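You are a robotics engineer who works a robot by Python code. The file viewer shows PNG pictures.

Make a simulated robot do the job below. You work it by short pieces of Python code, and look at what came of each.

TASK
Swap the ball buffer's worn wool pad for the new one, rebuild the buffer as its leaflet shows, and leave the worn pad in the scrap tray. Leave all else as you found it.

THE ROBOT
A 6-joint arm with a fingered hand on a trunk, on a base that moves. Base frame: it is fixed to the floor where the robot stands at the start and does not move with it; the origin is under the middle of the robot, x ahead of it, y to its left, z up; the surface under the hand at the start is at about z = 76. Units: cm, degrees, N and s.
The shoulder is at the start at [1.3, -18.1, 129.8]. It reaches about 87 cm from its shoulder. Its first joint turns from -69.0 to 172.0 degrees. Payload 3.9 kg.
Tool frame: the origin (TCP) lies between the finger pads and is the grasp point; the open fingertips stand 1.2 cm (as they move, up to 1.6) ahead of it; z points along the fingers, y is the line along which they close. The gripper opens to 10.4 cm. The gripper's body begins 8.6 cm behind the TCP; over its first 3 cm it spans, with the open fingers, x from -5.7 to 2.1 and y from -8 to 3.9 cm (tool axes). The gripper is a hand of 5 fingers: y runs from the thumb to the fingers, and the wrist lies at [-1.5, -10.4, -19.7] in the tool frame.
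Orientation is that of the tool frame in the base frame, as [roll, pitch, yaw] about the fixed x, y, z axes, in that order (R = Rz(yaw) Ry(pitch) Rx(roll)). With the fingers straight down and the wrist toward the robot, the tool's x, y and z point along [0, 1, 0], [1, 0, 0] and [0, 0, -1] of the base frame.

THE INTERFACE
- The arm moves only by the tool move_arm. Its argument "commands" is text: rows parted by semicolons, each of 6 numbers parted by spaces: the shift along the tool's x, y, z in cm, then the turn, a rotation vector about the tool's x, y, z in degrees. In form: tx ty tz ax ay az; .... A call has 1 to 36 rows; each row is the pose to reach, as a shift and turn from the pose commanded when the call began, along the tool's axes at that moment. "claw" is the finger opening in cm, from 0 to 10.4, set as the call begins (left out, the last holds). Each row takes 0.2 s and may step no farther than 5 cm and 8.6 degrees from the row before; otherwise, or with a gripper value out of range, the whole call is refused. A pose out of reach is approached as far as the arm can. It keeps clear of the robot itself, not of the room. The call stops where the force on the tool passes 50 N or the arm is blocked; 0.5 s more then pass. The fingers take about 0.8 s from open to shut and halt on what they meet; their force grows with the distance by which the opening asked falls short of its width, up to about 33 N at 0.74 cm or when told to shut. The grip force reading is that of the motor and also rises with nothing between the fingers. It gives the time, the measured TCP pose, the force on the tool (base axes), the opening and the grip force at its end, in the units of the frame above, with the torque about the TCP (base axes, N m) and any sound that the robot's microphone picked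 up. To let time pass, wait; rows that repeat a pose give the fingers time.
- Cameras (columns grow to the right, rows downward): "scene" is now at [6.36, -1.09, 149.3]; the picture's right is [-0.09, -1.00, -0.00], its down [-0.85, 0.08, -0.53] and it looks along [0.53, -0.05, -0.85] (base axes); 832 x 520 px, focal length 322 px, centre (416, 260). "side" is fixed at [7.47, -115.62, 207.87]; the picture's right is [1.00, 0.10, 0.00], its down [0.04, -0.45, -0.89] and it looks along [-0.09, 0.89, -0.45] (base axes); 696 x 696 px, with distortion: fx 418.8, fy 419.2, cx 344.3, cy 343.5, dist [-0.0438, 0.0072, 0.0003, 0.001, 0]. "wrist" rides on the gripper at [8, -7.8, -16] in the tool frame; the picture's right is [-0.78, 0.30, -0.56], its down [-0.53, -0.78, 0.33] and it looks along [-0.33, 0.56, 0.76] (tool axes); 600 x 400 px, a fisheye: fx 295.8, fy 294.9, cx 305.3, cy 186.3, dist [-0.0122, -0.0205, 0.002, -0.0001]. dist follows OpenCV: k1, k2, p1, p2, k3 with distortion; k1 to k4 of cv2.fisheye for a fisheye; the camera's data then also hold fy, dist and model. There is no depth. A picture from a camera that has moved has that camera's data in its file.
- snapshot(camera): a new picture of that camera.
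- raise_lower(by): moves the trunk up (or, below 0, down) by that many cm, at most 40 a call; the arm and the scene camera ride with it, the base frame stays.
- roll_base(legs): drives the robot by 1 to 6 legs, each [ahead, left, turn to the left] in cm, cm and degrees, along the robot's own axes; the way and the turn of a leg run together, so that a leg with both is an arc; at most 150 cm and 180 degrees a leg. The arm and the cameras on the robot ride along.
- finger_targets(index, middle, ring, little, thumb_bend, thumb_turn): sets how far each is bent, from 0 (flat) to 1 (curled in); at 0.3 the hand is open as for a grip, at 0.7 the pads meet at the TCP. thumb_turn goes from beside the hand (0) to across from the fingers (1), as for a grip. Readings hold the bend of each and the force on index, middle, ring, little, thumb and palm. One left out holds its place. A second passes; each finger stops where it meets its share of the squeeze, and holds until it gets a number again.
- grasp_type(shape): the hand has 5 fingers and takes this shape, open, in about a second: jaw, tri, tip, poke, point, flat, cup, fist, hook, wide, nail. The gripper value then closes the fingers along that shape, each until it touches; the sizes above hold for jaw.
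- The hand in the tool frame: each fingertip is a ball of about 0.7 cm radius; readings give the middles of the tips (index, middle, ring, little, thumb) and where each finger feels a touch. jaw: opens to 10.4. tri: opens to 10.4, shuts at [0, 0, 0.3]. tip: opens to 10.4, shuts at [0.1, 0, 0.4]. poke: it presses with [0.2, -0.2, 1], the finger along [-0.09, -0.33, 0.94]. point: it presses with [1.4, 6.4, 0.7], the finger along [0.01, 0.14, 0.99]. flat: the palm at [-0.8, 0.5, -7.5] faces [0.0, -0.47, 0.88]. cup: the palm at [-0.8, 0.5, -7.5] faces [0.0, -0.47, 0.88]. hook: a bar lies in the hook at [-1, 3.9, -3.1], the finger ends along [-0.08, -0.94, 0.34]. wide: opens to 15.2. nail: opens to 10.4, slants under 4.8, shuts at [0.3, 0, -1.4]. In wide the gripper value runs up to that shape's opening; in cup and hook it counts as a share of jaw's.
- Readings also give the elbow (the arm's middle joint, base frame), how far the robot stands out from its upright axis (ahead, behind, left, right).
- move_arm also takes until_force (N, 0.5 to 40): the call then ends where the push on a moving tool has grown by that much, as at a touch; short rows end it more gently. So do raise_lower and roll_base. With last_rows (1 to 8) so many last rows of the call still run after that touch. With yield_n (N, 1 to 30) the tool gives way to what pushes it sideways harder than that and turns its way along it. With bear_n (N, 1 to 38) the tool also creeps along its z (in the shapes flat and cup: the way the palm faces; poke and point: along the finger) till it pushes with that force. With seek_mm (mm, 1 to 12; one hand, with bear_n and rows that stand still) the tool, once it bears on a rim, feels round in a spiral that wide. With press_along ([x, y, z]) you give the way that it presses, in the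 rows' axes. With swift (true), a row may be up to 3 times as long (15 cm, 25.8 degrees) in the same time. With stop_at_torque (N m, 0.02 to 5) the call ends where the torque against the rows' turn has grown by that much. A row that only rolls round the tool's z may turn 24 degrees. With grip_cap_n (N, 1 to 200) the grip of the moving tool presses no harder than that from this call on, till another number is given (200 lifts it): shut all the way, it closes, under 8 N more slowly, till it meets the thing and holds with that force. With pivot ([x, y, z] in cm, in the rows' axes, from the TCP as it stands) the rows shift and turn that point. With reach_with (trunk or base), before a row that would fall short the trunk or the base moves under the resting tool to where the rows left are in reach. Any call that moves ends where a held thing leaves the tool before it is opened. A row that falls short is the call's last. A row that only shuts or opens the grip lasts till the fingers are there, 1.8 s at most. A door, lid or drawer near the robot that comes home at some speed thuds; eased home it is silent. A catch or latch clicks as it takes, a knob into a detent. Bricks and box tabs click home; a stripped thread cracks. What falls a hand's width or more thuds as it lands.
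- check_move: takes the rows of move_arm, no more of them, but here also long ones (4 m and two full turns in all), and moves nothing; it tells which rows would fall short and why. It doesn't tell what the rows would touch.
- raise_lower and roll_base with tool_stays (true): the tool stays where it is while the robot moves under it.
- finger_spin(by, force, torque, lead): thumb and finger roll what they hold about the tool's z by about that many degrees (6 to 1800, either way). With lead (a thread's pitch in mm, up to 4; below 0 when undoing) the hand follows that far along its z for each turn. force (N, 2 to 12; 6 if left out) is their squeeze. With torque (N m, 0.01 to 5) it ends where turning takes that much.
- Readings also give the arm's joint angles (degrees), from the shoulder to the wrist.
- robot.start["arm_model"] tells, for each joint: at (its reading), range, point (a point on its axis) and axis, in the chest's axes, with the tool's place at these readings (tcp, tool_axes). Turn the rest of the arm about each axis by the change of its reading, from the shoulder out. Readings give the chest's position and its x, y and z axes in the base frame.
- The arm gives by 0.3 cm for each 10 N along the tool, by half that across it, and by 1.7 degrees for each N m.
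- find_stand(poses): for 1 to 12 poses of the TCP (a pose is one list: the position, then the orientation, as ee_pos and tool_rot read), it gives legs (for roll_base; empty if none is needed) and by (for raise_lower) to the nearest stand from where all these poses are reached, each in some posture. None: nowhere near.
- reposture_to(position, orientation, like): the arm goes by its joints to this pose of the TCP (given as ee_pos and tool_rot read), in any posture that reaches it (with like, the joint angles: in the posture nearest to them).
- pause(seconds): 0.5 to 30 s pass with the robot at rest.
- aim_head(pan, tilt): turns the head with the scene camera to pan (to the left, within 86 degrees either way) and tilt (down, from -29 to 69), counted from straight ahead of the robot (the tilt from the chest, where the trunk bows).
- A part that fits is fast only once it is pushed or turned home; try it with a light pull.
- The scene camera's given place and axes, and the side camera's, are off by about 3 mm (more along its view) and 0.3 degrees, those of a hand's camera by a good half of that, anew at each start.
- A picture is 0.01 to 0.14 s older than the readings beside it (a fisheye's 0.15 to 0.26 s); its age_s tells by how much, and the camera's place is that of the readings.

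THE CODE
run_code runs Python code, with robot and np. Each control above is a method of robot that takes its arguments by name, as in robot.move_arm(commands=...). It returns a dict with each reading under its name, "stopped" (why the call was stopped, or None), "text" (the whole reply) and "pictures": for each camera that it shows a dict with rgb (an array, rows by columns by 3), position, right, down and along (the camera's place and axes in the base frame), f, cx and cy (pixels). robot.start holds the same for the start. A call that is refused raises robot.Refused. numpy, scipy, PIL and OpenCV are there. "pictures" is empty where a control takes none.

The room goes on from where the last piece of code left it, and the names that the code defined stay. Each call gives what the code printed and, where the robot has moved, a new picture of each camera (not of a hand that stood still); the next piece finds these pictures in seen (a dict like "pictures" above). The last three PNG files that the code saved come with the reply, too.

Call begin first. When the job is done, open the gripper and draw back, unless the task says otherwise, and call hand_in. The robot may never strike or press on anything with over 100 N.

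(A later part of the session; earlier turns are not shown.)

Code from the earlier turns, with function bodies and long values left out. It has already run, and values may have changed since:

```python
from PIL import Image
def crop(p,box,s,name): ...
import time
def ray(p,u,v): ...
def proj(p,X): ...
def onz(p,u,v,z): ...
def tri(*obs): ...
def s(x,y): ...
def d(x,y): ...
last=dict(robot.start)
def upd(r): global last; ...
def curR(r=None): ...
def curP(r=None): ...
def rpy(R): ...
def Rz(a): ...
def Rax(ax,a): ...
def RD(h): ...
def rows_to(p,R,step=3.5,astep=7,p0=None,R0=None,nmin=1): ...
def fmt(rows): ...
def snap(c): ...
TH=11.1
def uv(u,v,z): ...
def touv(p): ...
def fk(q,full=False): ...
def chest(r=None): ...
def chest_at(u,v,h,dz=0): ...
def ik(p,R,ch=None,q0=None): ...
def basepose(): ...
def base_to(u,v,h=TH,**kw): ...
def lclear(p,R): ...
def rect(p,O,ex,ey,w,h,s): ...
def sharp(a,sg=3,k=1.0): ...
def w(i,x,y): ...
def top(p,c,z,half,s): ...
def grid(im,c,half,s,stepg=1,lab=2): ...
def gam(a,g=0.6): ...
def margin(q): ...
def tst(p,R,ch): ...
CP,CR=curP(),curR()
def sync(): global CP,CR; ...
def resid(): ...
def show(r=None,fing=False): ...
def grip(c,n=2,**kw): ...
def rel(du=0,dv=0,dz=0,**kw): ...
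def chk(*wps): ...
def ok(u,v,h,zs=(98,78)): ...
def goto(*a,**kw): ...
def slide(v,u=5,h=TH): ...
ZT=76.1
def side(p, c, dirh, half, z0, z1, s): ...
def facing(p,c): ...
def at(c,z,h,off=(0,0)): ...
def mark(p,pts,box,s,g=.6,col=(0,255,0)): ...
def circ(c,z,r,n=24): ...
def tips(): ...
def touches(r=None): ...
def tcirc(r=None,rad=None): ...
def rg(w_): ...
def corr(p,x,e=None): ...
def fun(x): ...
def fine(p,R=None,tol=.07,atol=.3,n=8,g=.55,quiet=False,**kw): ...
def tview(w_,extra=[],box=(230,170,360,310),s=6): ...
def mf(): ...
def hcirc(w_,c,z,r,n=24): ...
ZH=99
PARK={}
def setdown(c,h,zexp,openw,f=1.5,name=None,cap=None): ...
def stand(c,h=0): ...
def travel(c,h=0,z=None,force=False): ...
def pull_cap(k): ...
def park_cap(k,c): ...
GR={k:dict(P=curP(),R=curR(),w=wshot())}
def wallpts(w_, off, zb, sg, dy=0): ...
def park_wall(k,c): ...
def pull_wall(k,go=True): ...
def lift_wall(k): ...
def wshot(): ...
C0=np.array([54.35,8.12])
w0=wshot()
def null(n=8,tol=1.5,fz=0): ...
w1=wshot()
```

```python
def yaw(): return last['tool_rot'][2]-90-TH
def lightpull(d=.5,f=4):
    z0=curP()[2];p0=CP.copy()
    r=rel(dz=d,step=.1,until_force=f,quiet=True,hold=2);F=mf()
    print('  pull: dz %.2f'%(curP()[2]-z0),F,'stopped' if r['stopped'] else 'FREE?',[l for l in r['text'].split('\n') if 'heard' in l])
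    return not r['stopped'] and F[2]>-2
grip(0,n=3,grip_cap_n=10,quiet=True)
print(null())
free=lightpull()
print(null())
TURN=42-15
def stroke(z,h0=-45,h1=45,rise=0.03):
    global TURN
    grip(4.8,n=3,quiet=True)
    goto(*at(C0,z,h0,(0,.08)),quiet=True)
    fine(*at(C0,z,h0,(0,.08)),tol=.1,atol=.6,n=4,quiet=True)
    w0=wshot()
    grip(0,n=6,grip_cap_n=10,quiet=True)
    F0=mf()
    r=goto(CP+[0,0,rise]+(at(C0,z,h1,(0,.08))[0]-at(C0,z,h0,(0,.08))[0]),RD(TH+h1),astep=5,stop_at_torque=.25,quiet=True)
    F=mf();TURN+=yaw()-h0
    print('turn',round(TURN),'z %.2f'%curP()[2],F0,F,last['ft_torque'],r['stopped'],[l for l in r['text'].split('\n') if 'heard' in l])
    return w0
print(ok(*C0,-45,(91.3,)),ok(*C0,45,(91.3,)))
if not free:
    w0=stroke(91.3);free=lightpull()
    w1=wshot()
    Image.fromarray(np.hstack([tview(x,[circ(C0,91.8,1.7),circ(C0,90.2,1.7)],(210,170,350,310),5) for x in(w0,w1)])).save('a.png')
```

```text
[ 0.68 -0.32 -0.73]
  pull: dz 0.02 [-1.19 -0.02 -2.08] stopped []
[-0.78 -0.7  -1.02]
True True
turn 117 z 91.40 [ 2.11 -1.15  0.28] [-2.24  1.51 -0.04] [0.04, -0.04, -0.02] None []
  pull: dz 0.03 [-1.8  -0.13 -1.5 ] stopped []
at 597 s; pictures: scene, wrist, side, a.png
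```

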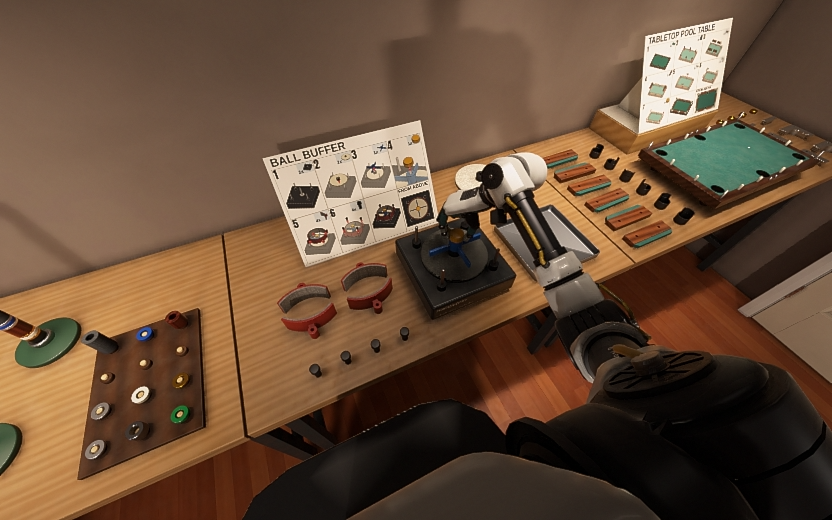

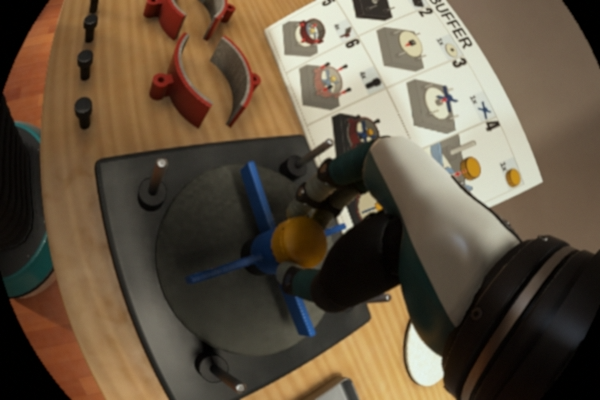

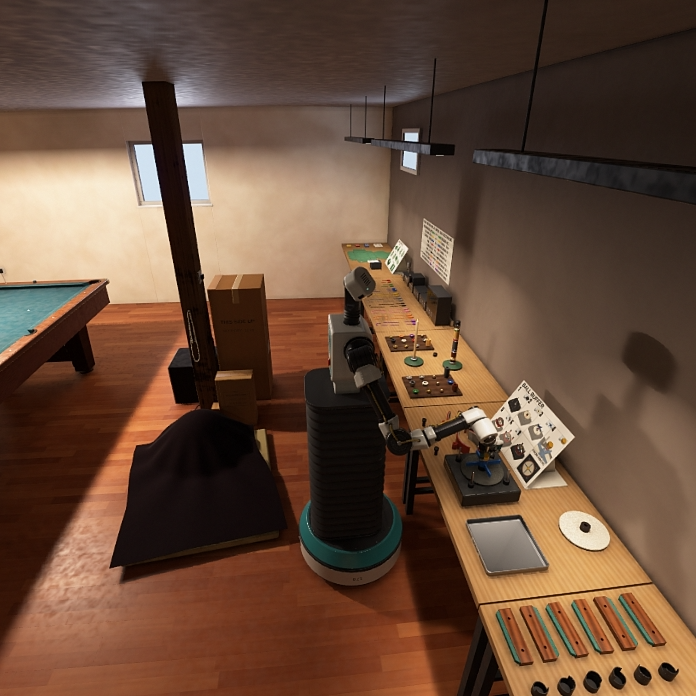

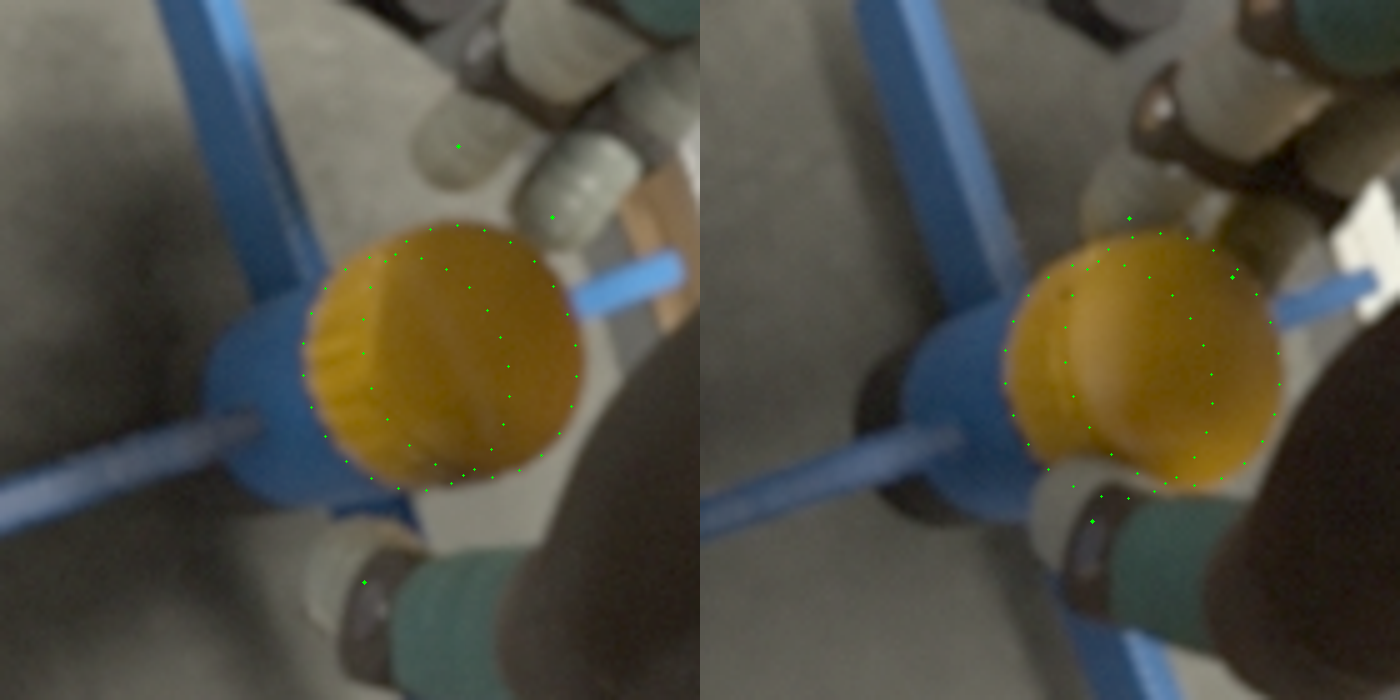

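```python
WSn=[]
for i in range(6):
    w0=stroke(91.35+TURN/360*.12);WSn.append(w0);free=lightpull(.7,5)
    if free: break
w1=wshot()
Image.fromarray(np.hstack([tview(x,[circ(C0,91.8,1.7),circ(C0,90.2,1.7)],(230,190,350,300),5) for x in(WSn[0],WSn[-1],w1)])).save('a.png')
```

```text
turn 207 z 91.49 [ 2.56 -2.04  0.08] [ 0.52  2.32 -1.58] [0.02, -0.02, -0.03] None []
  pull: dz -0.07 [ 0.7   3.14 -2.46] stopped []
turn 297 z 91.46 [-0.05 -1.74 -0.18] [ 0.12 -1.44  0.26] [-0.01, 0.02, -0.05] None []
  pull: dz 0.05 [-1.07 -1.01 -2.26] stopped []
turn 387 z 91.57 [ 0.57 -1.46 -0.02] [-0.77 -2.16 -0.21] [0.05, 0.01, -0.07] None []
  pull: dz 0.04 [-0.74 -1.85 -1.28] stopped []
turn 477 z 91.48 [ 0.79 -1.72 -0.37] [ 1.28  0.89 -0.26] [0.03, 0.0, 0.0] None []
  pull: dz 0.03 [-1.48  0.51  0.09] stopped []
turn 567 z 91.52 [ 1.33 -1.25  0.35] [2.3  0.57 2.07] [0.01, -0.02, -0.05] None []
  pull: dz 0.01 [ 0.29  0.3  -1.52] stopped []
turn 657 z 91.63 [-0.34 -1.36  0.16] [3.74 0.08 0.12] [0.01, -0.03, -0.02] None []
  pull: dz 0.05 [ 2.14 -1.41 -1.02] stopped []
at 706 s; pictures: scene, wrist, side, a.png
```

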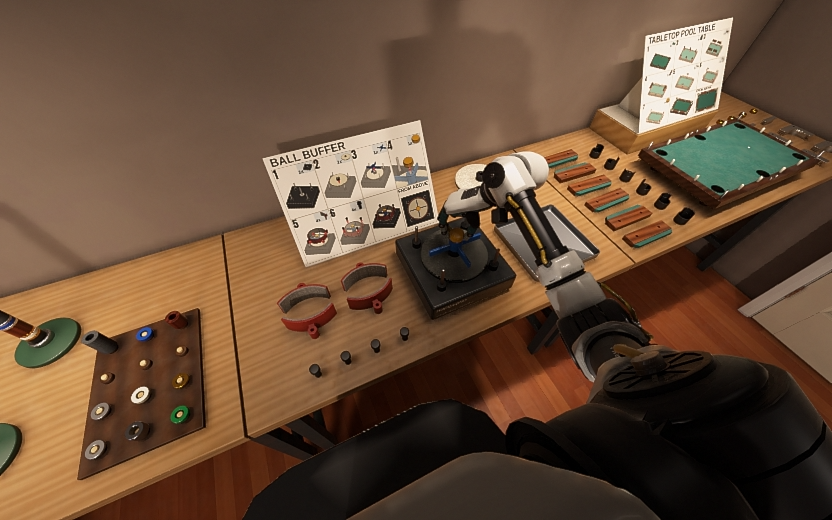

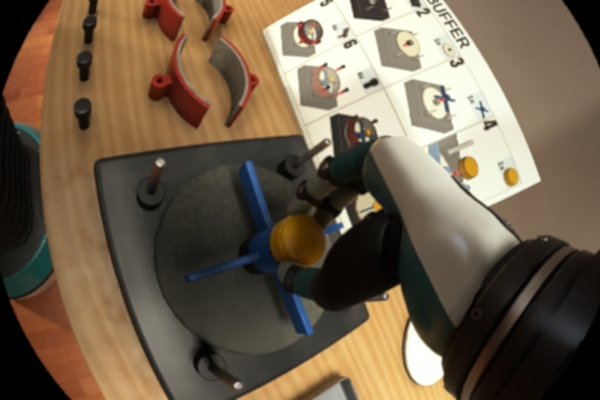

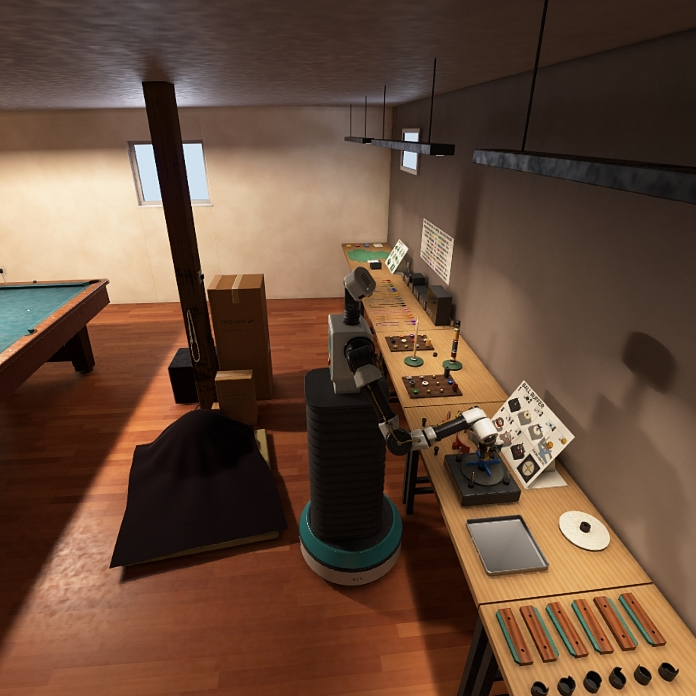

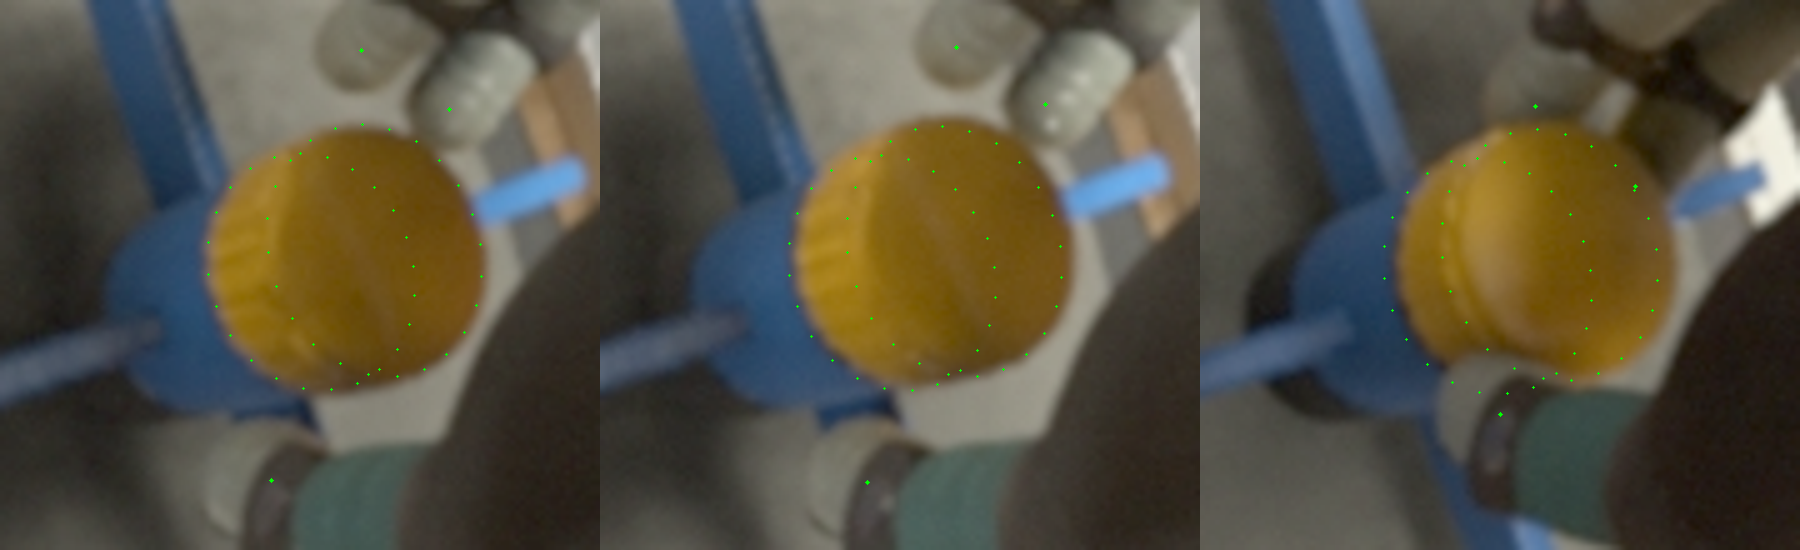

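```python
t0=time.time()
for i in range(10):
    w0=stroke(91.35+TURN/360*.13);WSn.append(w0);free=lightpull(.7,5)
    if free: break
w1=wshot()
zz=TURN/360*.125
Image.fromarray(np.hstack([tview(x,[circ(C0,91.8+zz,1.7),circ(C0,90.2+zz,1.7)],(230,190,350,300),5) for x in(WSn[-1],w1)])).save('a.png')
print(time.time()-t0)
```

```text
turn 747 z 91.69 [-0.34  0.31 -0.22] [-2.01  1.53 -0.01] [0.01, 0.01, -0.02] None []
  pull: dz 0.00 [-0.86  2.69  0.05] stopped []
turn 837 z 91.73 [ 1.37 -0.71  0.21] [-0.34  0.02 -0.04] [-0.01, 0.02, -0.03] None []
  pull: dz -0.09 [-0.08  2.18 -2.25] stopped []
turn 927 z 91.72 [ 0.16 -1.67  0.01] [0.12 2.23 0.31] [0.05, -0.02, -0.04] None []
  pull: dz 0.05 [ 0.64  0.7  -1.94] stopped []
turn 1017 z 91.73 [ 0.76 -1.37  0.12] [-0.54  2.07 -0.32] [0.0, 0.0, 0.02] None []
  pull: dz 0.04 [ 0.03  2.51 -1.36] stopped []
turn 1107 z 91.72 [ 1.92 -2.15  0.02] [2.25 0.98 0.21] [0.0, 0.0, -0.02] None []
  pull: dz 0.01 [ 0.79  2.71 -1.46] stopped []
turn 1198 z 91.80 [ 1.7  -1.84 -0.13] [2.55 1.1  0.19] [-0.01, -0.01, -0.04] None []
  pull: dz 0.02 [ 3.37  1.34 -0.04] stopped []
turn 1288 z 91.81 [ 2.17 -1.62  0.26] [1.48 1.75 2.22] [0.01, -0.01, -0.04] None []
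  pull: dz 0.09 [ 1.8   2.14 -0.41] stopped []
turn 1377 z 91.84 [ 0.55 -0.66  0.02] [ 0.73 -0.57  0.16] [0.0, -0.04, -0.03] None []
  pull: dz 0.06 [-0.91 -0.32 -0.88] stopped []
turn 1467 z 91.94 [ 0.19 -0.4   0.12] [0.33 0.05 0.63] [-0.01, -0.02, -0.03] None []
  pull: dz 0.64 [-0.23  0.02 -0.49] FREE? []
137.65587282180786
at 854 s; pictures: scene, wrist, side, a.png
```

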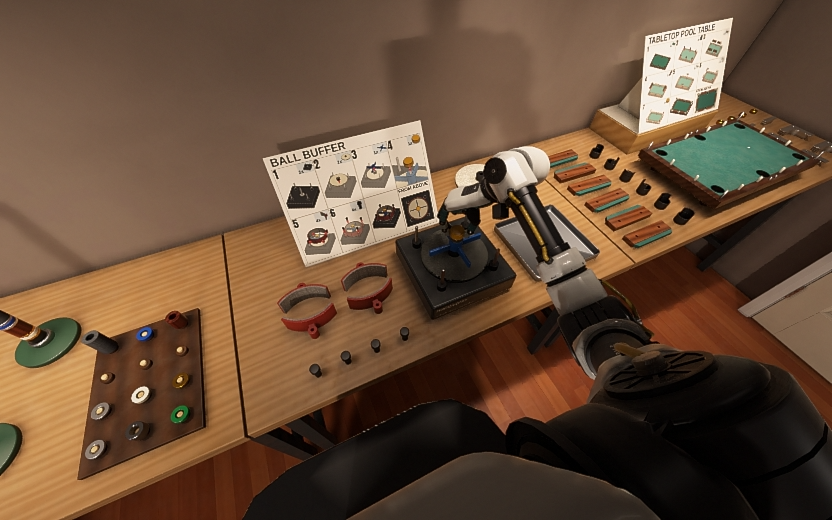

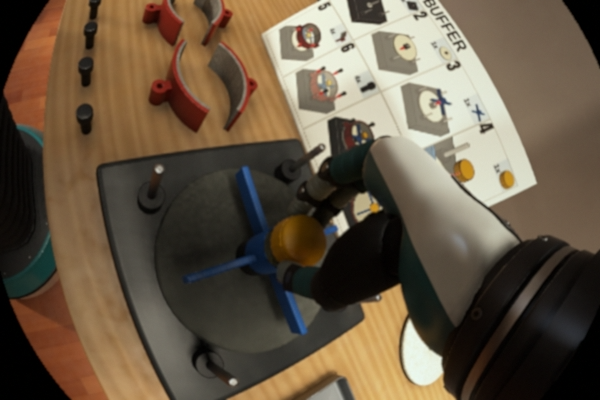

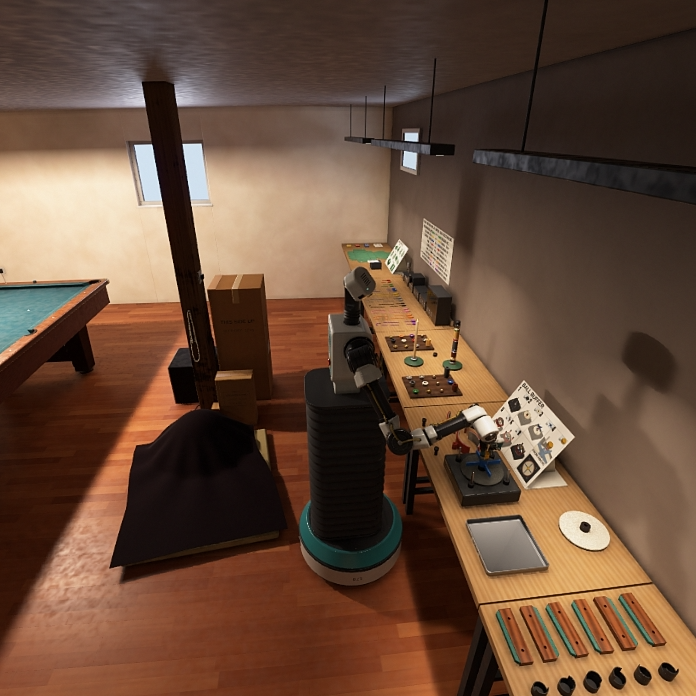

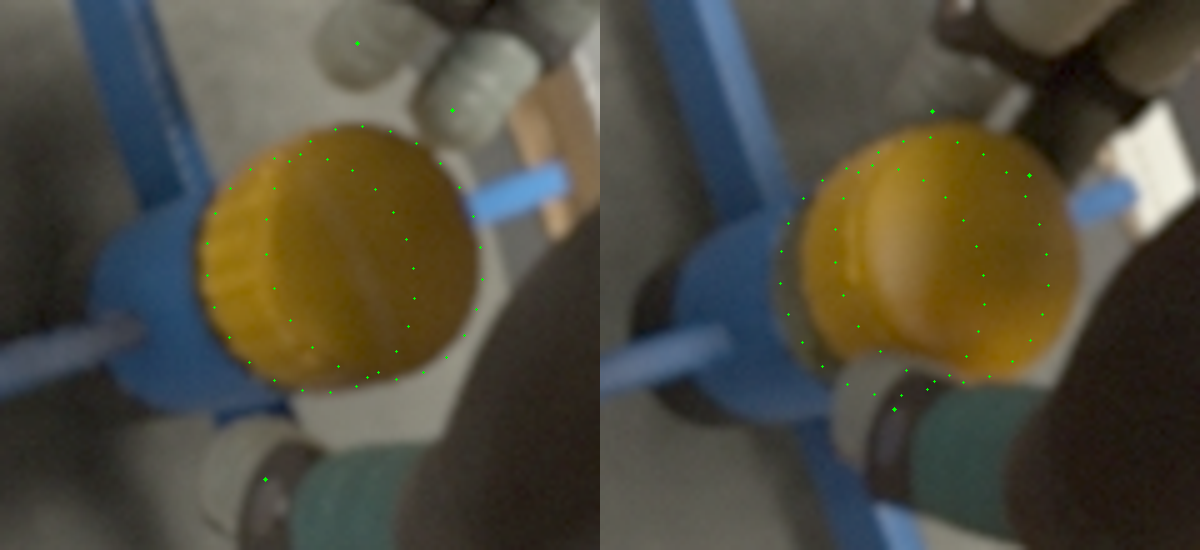

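```python
r=rel(dz=3,step=.4,until_force=5);w1=wshot()
rel(dz=ZH-CP[2],quiet=True)
goto(CP,RD(TH),quiet=True)
w2=wshot()
Image.fromarray(np.hstack([tview(x,[circ(C0,90.2,1.65),circ(C0,91.4,.4,10)],(210,190,350,300),6) for x in(w1,w2)])).save('a.png')
c=(41.5,56.5)
travel(c)
goto(*at(c,90,0),quiet=True)
setdown(c,0,ZT+1.25,5,name='nut')
show(fing=True)
grip(5.2,n=4)
rel(dz=3,step=.6,quiet=True)
w1=wshot();cc=touv(PARK['nut']['P'])[:2]
Image.fromarray(tview(w1,[circ(cc,ZT+1.6,1.7),circ(cc,ZT,1.7)],(210,170,340,310),4)).save('b.png')
rel(dz=90-CP[2],quiet=True)
```

```text
t 856.1 uvz [54.18  8.09 95.62] yaw 45.1 res [-0.11  0.03  0.04] [0.1 0.2 0.1] F [-0.4 -0.4  0. ] T [-0.01, 0.0, 0.02] gap 2.75 gf 10.0 
    touch: [[0.62, 1.6, 0.36], [-0.77, 1.53, 0.36], -, -, [-0.09, -1.59, 0.39]]
base (array([-0.26, 90.05]), 11.4) None
fine 3 err [-0.23  0.09 -0.05] [-0.47 -0.2   0.2 ] at [41.27 56.59 78.3 ]
t 874.6 uvz [41.32 56.61 77.17] yaw 0.1 res [0.   0.29 0.8 ] [-0.2 -0.1  0.2] F [-0.4  1.   1.2] T [-0.01, 0.02, -0.01] gap 2.65 gf 10.3 STOP stopped in row 18: the force on the tool changed by as much as was asked; the commanded pose now lies on the row's line, as far along as the tool got
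    touch: [[0.65, 1.51, 0.42], [-0.67, 1.64, 0.42], -, -, [0.05, -1.86, 0.51]]
    stopped in row 18: the force on the tool changed by as much as was asked; the commanded pose now lies on the row's line, as far along as the tool got
F [0.11 0.13 1.27] z 77.21
t 875.2 uvz [41.4  56.46 77.21] yaw 0.1 res [ 0.08 -0.16  0.04] [0.1 0.  0. ] F [0.2 0.1 1.3] T [0.01, 0.03, 0.0] gap 2.66 gf 9.8 
    mean force: [0.08, 0.15, 1.27]
    finger forces: [4.6, 4.3, 0.0, 0.0, 9.3, 0.0]
    fingertips: [[0.94, 1.97, 0.37], [-0.9, 2.0, 0.48], [-2.5, -0.43, -6.67], [-3.62, -0.46, -7.12], [-0.01, -2.16, 0.24]]
    touch: [[0.64, 1.63, 0.32], [-0.69, 1.62, 0.46], -, -, [0.02, -1.79, 0.4]]
t 877.5 uvz [41.42 56.45 77.17] yaw 0.2 res [ 0.1  -0.16  0.  ] [-0.   0.1  0.1] F [ 1.1 -0.2 -0.7] T [0.01, 0.03, 0.01] gap 5.17 gf 0.1 
    mean force: [0.18, 0.21, 0.57]
    finger forces: [0.0, 0.0, 0.1, 0.0, 0.0, 0.0]
    fingertips: [[0.78, 3.3, 0.41], [-0.84, 3.27, 0.34], [-2.5, -0.72, -5.52], [-3.61, -0.82, -6.19], [-0.06, -3.43, 0.26]]
at 881 s; pictures: scene, wrist, side, a.png, b.png
```

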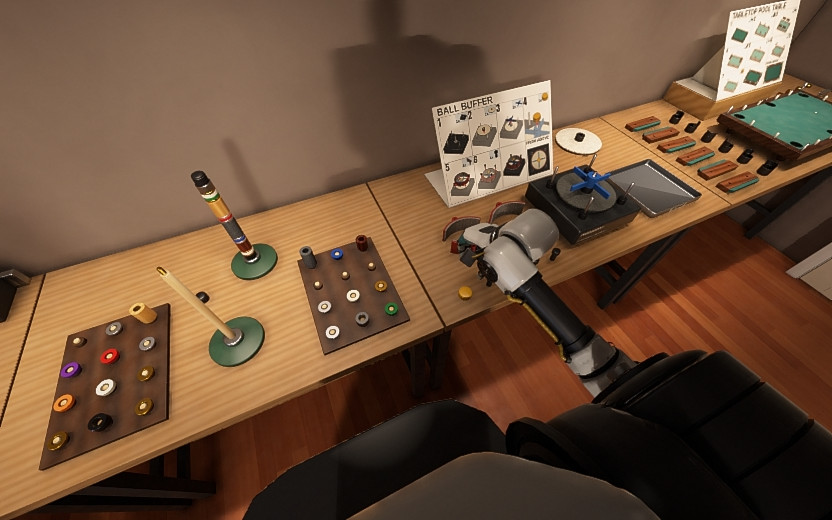

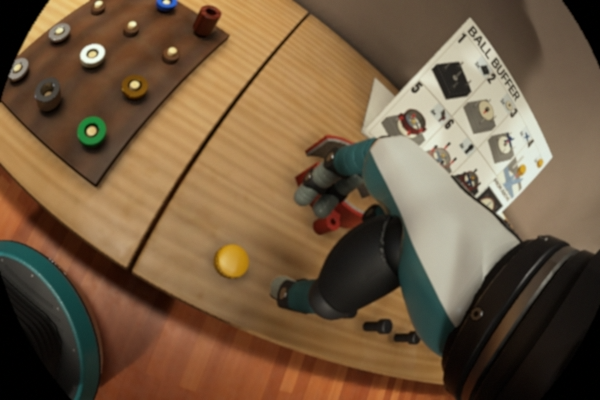

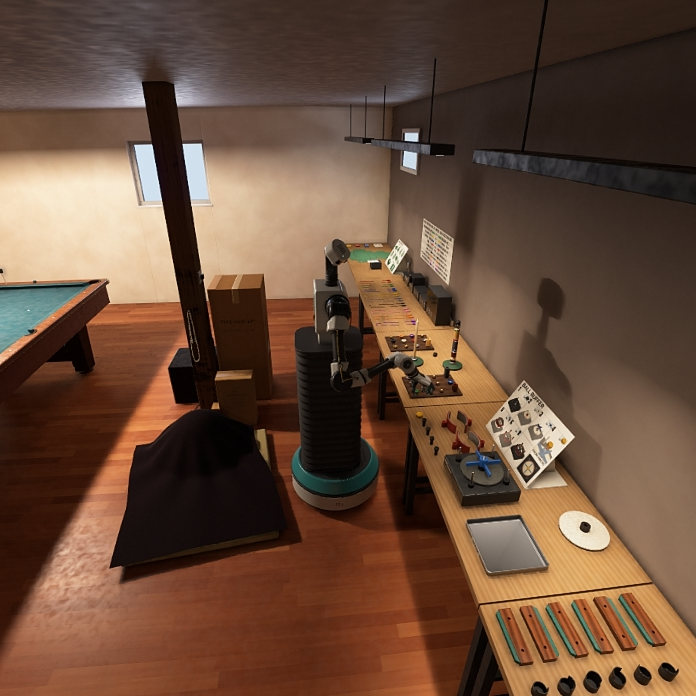

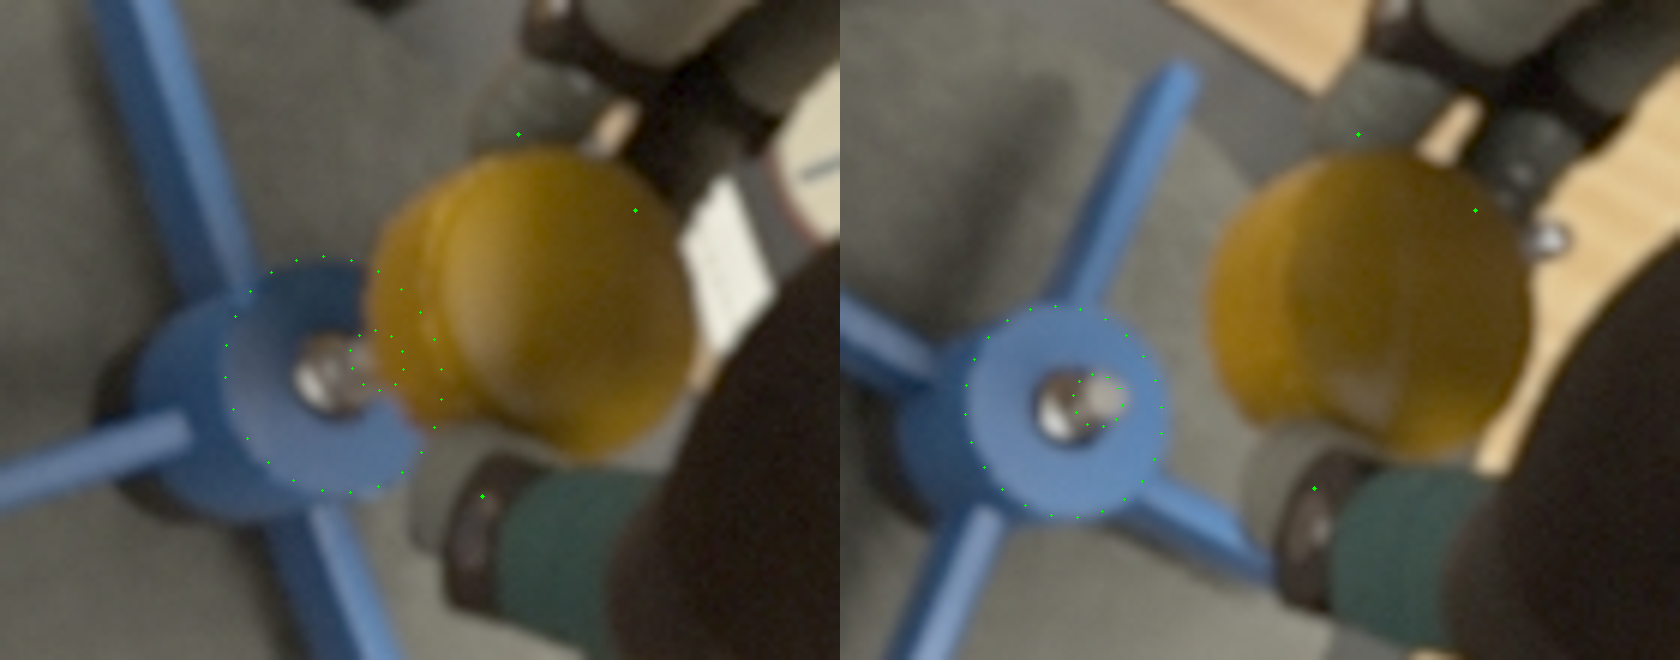

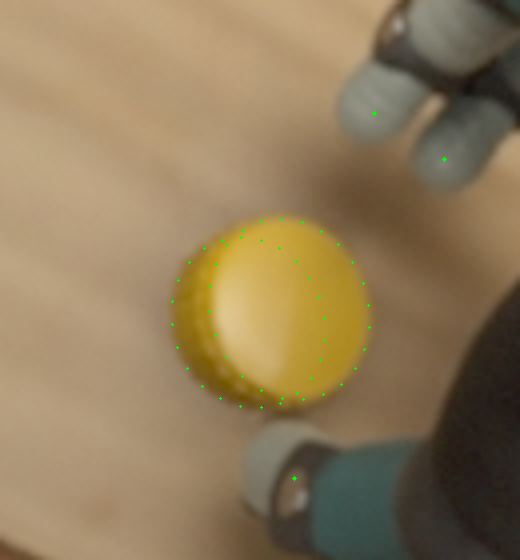

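```python
C0=np.array([54.34,8.10])
hS=45
travel(C0,hS)
goto(*at(C0,93.5,hS),claw=5.2,quiet=True)
fine(*at(C0,92,hS,(0,.08)),tol=.12)
r=goto(CP+uv(0,0,89.65-92),step=.4,until_force=4)
fine(*at(C0,89.65,hS,(0,.08)))
w0=wshot()
grip(0,n=7,grip_cap_n=12);print(mf())
GR['sp']=dict(P=curP(),R=curR(),w=wshot())
r=rel(dz=1.0,step=.15,until_force=12,fing=True);print(mf())
w1=wshot()
Image.fromarray(np.hstack([tview(x,[circ(C0,90.2,1.65),circ(C0,91.5,.4,10)],(180,150,360,330),4) for x in(w0,w1)])).save('a.png')
```

```text
base (array([ 4.81, 36.66]), 12.2) None
fine 1 err [-0.05 -0.02 -0.06] [-0.17  0.11  0.2 ] at [54.23  8.02 91.94]
t 893.2 uvz [54.14  7.99 89.69] yaw 45.2 res [-0.14  0.05  0.11] [-0.3  0.2  0.3] F [0.6 0.1 0.4] T [0.0, -0.01, -0.02] gap 5.22 gf 0.0 
fine 7 err [-0.01 -0.05 -0.03] [-0.28 -0.05 -0.2 ] at [54.27  7.99 89.62]
t 901.3 uvz [54.28  8.14 89.52] yaw 44.8 res [ 0.03  0.17 -0.14] [-0.3 -0.  -0.3] F [0.5 0.5 1. ] T [0.04, 0.0, 0.01] gap 2.46 gf 10.7 
    mean force: [0.1, 0.36, 0.31]
    finger forces: [5.8, 4.5, 0.0, 0.0, 9.8, 0.0]
    fingertips: [[0.88, 1.9, 0.43], [-0.96, 1.92, 0.42], [-2.47, -0.41, -6.52], [-3.67, -0.66, -7.03], [0.05, -2.19, 0.28]]
    touch: [[0.75, 1.45, 0.41], [-0.82, 1.52, 0.48], -, -, [0.05, -1.66, 0.31]]
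[0.2  0.07 1.04]
t 904.1 uvz [54.33  8.06 90.69] yaw 45.4 res [0.07 0.09 0.03] [-0.1  0.1  0.3] F [-0.8  0.5 -1.9] T [-0.01, 0.0, -0.03] gap 2.4 gf 12.1 
    finger forces: [7.0, 5.5, 0.1, 0.0, 11.2, 0.0]
    fingertips: [[0.88, 1.79, 0.44], [-0.96, 1.92, 0.42], [-2.47, -0.41, -6.52], [-3.67, -0.66, -7.03], [0.05, -2.19, 0.28]]
    touch: [[0.66, 1.41, 0.37], [-0.93, 1.52, 0.68], -, -, [-0.06, -1.68, 0.19]]
[-0.58  1.84 -0.88]
at 905 s; pictures: scene, wrist, side, a.png
```

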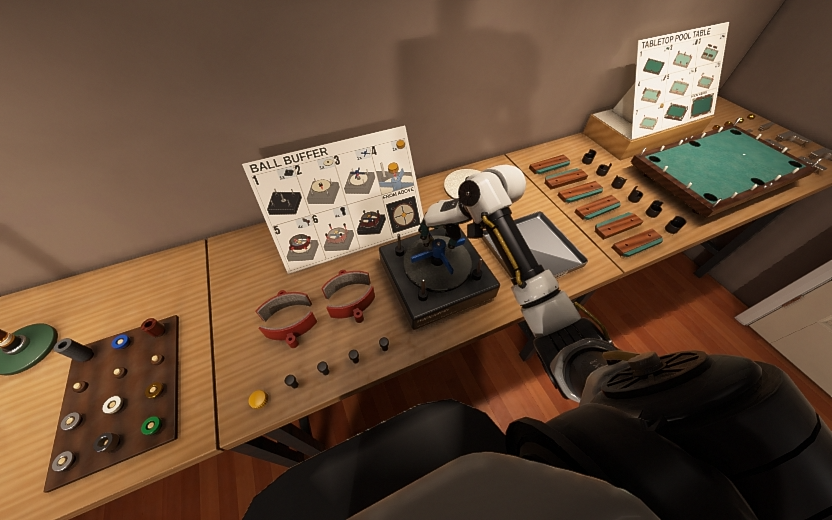

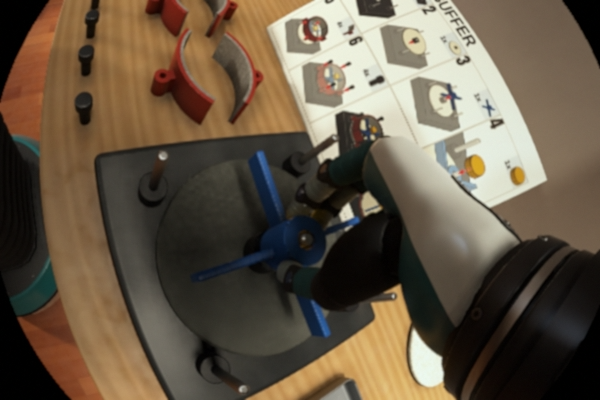

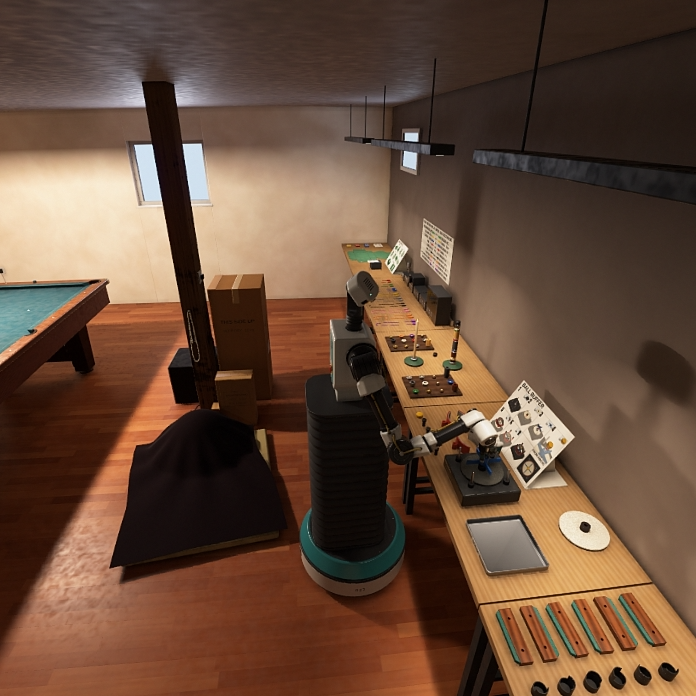

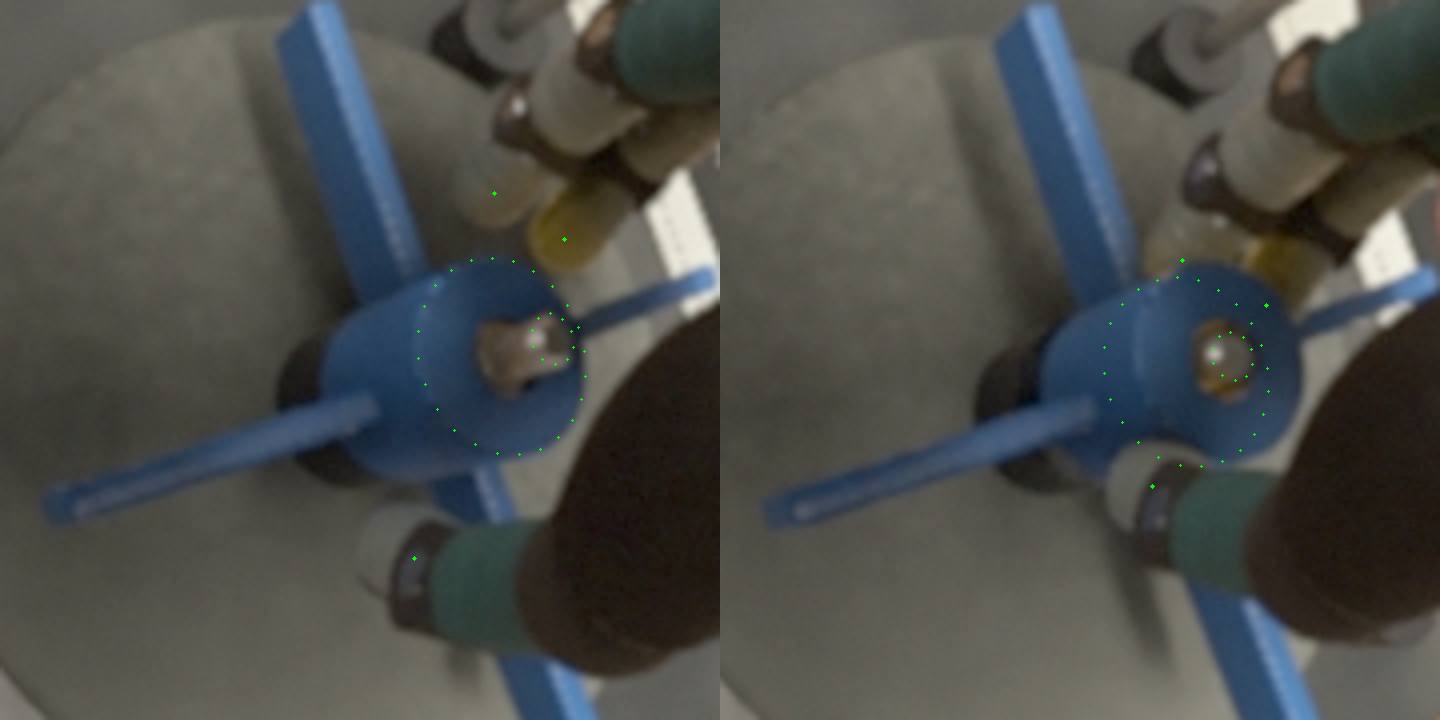

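```python
def slide_up(zend,dz=1.3):
    while CP[2]<zend-.05:
        r=rel(dz=min(dz,zend-CP[2]),step=.3,until_force=8,quiet=True);F=mf();print(touv(curP()),F,r['stopped'])
        assert not r['stopped']
        if np.hypot(*F[:2])>1.5: rel(du=F[0]*.03,dv=F[1]*.03,quiet=True)
slide_up(95.5)
w1=wshot()
rel(dz=ZH-CP[2],quiet=True)
w2=wshot()
Image.fromarray(np.hstack([tview(x,[circ(C0,86.6,1.6),circ(C0,91.5,.4,10)],(170,150,360,330),4) for x in(w1,w2)])).save('a.png')
goto(CP,RD(TH),quiet=True,astep=5)
c=(54,61)
travel(c)
goto(*at(c,88,0),quiet=True)
w3=wshot()
Image.fromarray(mark(w3,[circ(c,ZT,7.2,60)],(0,0,600,400),2)).save('b.png')
```

```text
[54.26  8.09 91.97] [ 0.81  1.25 -0.74] None
[54.41  8.17 93.26] [ 0.23  0.23 -0.43] None
[54.17  8.2  94.61] [ 0.11 -0.02 -0.49] None
[54.14  7.95 95.48] [-0.12 -0.32 -0.66] None
base (array([ 4.09, 95.61]), 11.9) None
at 924 s; pictures: scene, wrist, side, a.png, b.png
```

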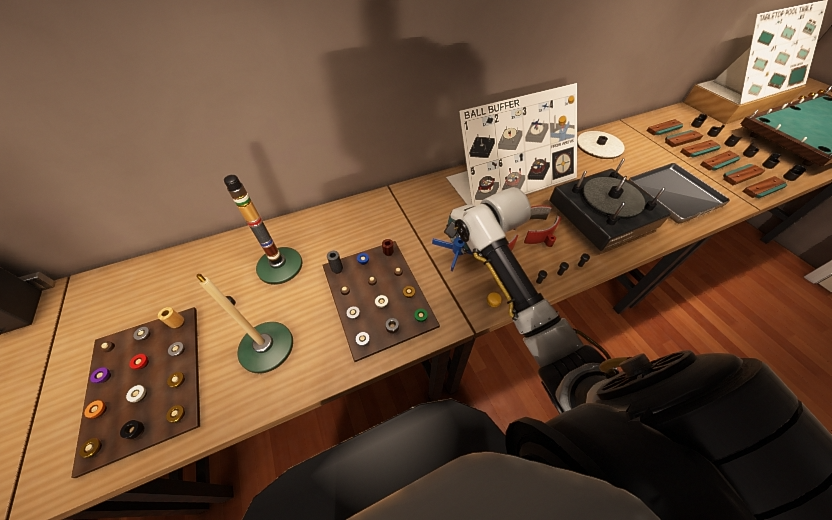

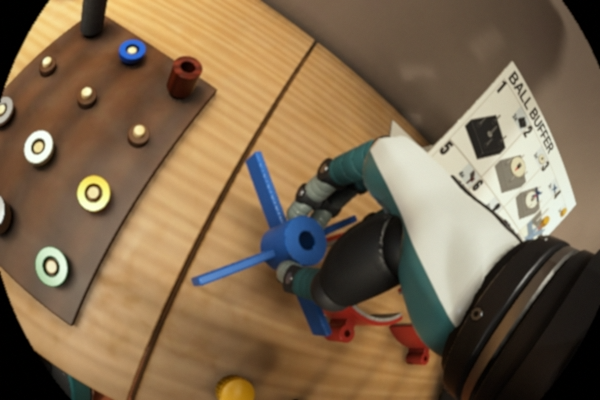

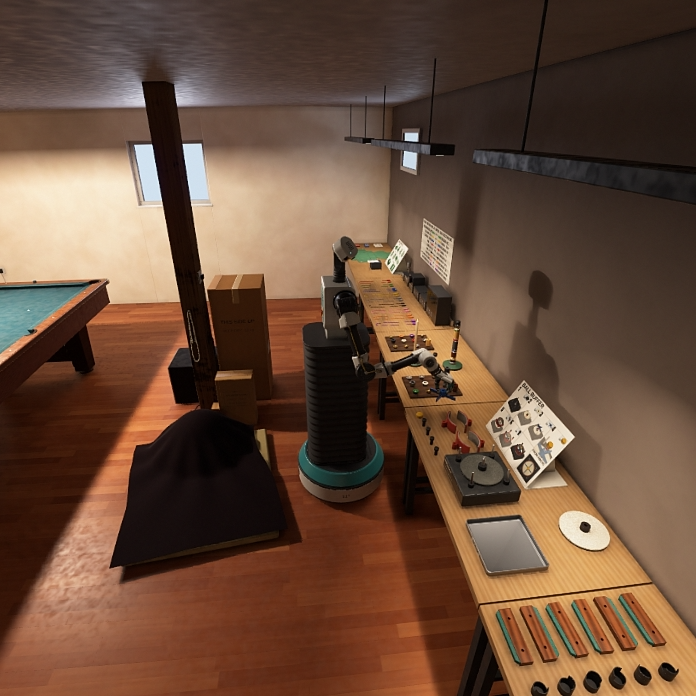

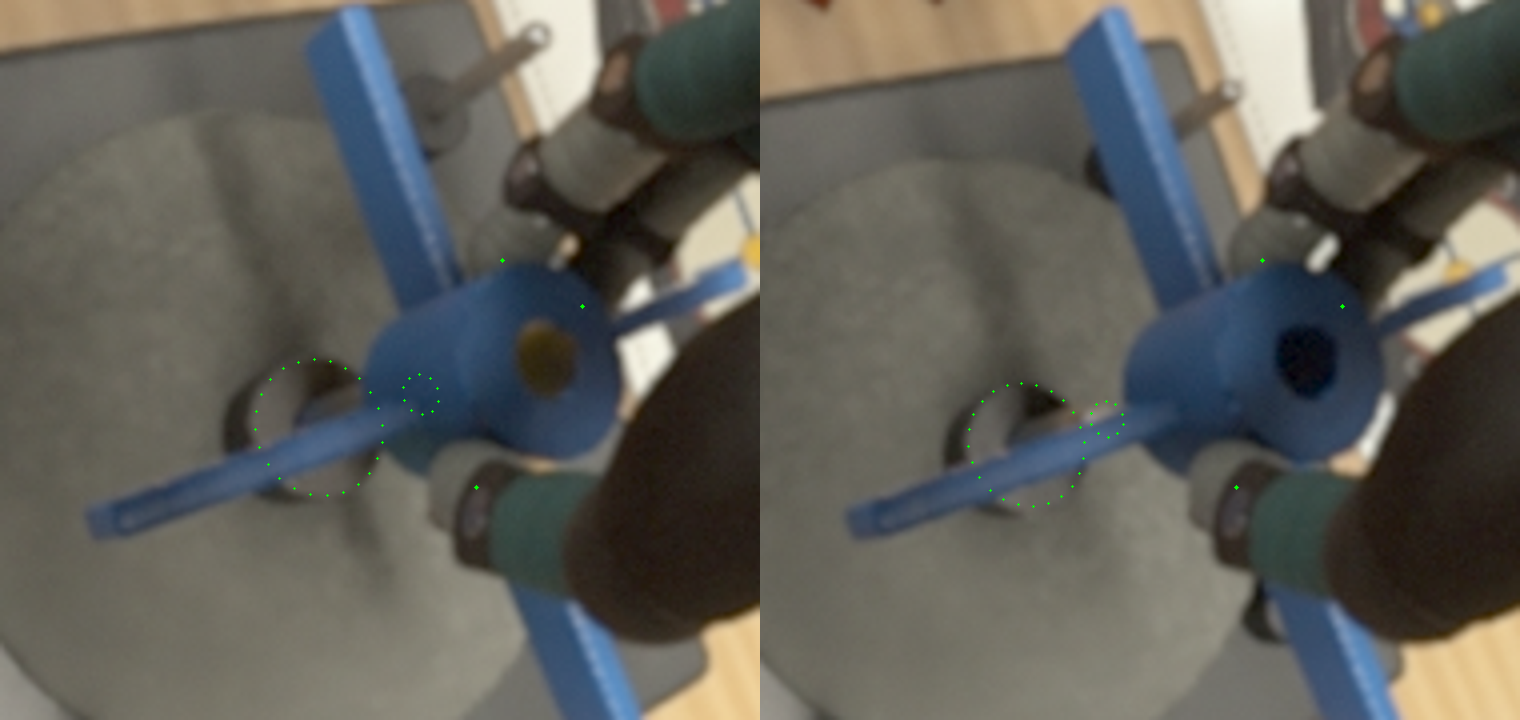

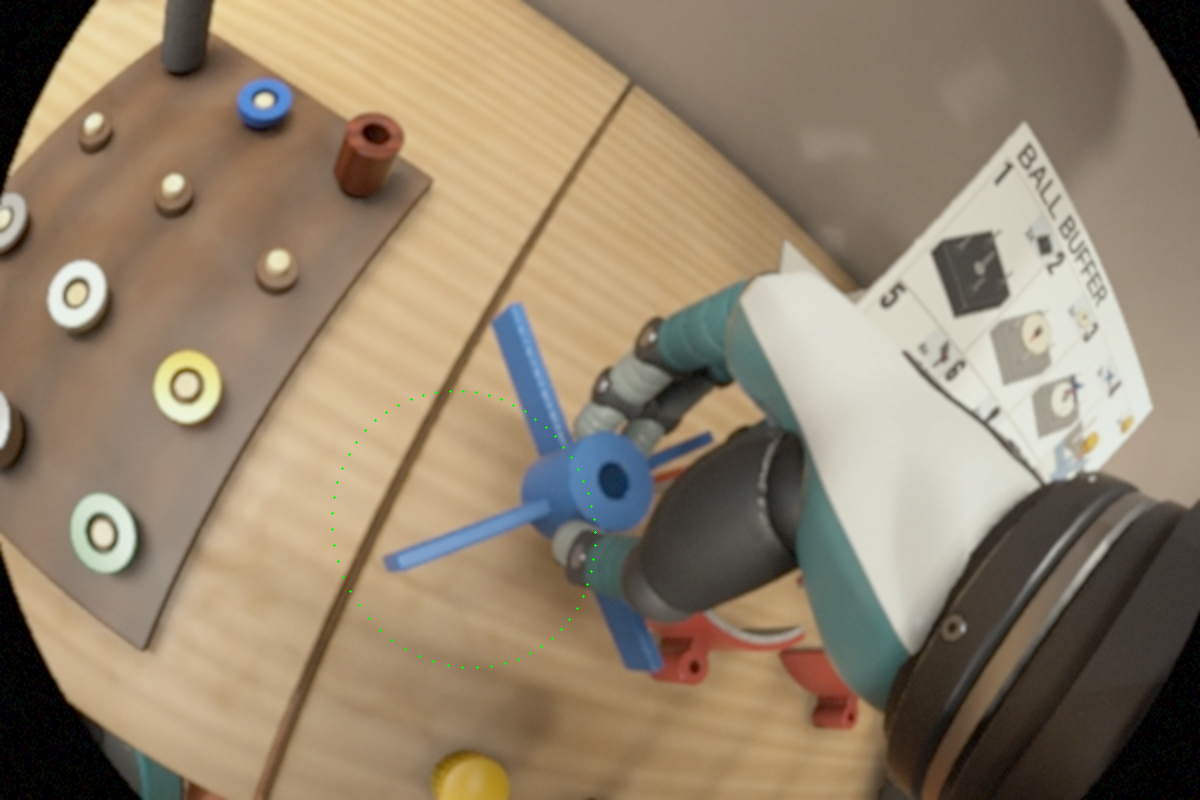

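```python
setdown(c,0,ZT+2.95,5,name='sp')
assert abs(curP()[2]-ZT-2.95)<.5
grip(5.2,n=4)
rel(dz=3,step=.6,quiet=True)
w1=wshot();cc=touv(PARK['sp']['P'])[:2]
Image.fromarray(tview(w1,[circ(cc,ZT+3.6,1.65)],(170,150,360,340),3)).save('b.png')
rel(dz=90-CP[2],quiet=True)
travel(C0,0)
goto(*at(C0+[6.5,-7],97,0),quiet=True)
w2=wshot()
goto(*at(C0,93.5,0),quiet=True)
w3=wshot()
Image.fromarray(np.hstack([grid(gam(top(w2,C0,86.6,3,110)),C0,3,110),tview(w3,[circ(C0,86.6,1.6),circ(C0,91.5,.4,10)],(210,190,320,300),6)])).save('a.png')
```

```text
fine 2 err [-0.    0.08  0.04] [ 0.06 -0.29 -0.  ] at [54.   61.08 80.09]
t 931.4 uvz [53.96 60.9  78.89] yaw -0.0 res [-0.07 -0.14  0.79] [ 0.1 -0.1  0. ] F [ 0.3  0.  -0.6] T [0.03, -0.01, -0.01] gap 2.45 gf 11.4 STOP stopped in row 18: the force on the tool changed by as much as was asked; the commanded pose now lies on the row's line, as far along as the tool got
    touch: [[0.71, 1.43, 0.39], [-0.65, 1.52, 0.54], -, -, [-0.08, -1.71, 0.32]]
    stopped in row 18: the force on the tool changed by as much as was asked; the commanded pose now lies on the row's line, as far along as the tool got
F [-0.31  0.31  0.13] z 78.9
t 933.9 uvz [53.98 60.9  78.91] yaw -0.0 res [ 0.02 -0.    0.02] [0. 0. 0.] F [ 0.7 -1.3 -0.3] T [-0.01, -0.04, -0.02] gap 5.2 gf 0.0 
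    mean force: [0.05, 0.09, -0.19]
    finger forces: [0.0, 0.0, 0.0, 0.0, 0.0, 0.1]
    fingertips: [[0.9, 3.34, 0.37], [-0.82, 3.27, 0.39], [-2.47, -0.72, -5.43], [-3.7, -0.73, -6.2], [0.06, -3.47, 0.25]]
base (array([ 4.46, 41.4 ]), 12.5) None
at 946 s; pictures: scene, wrist, side, b.png, a.png
```

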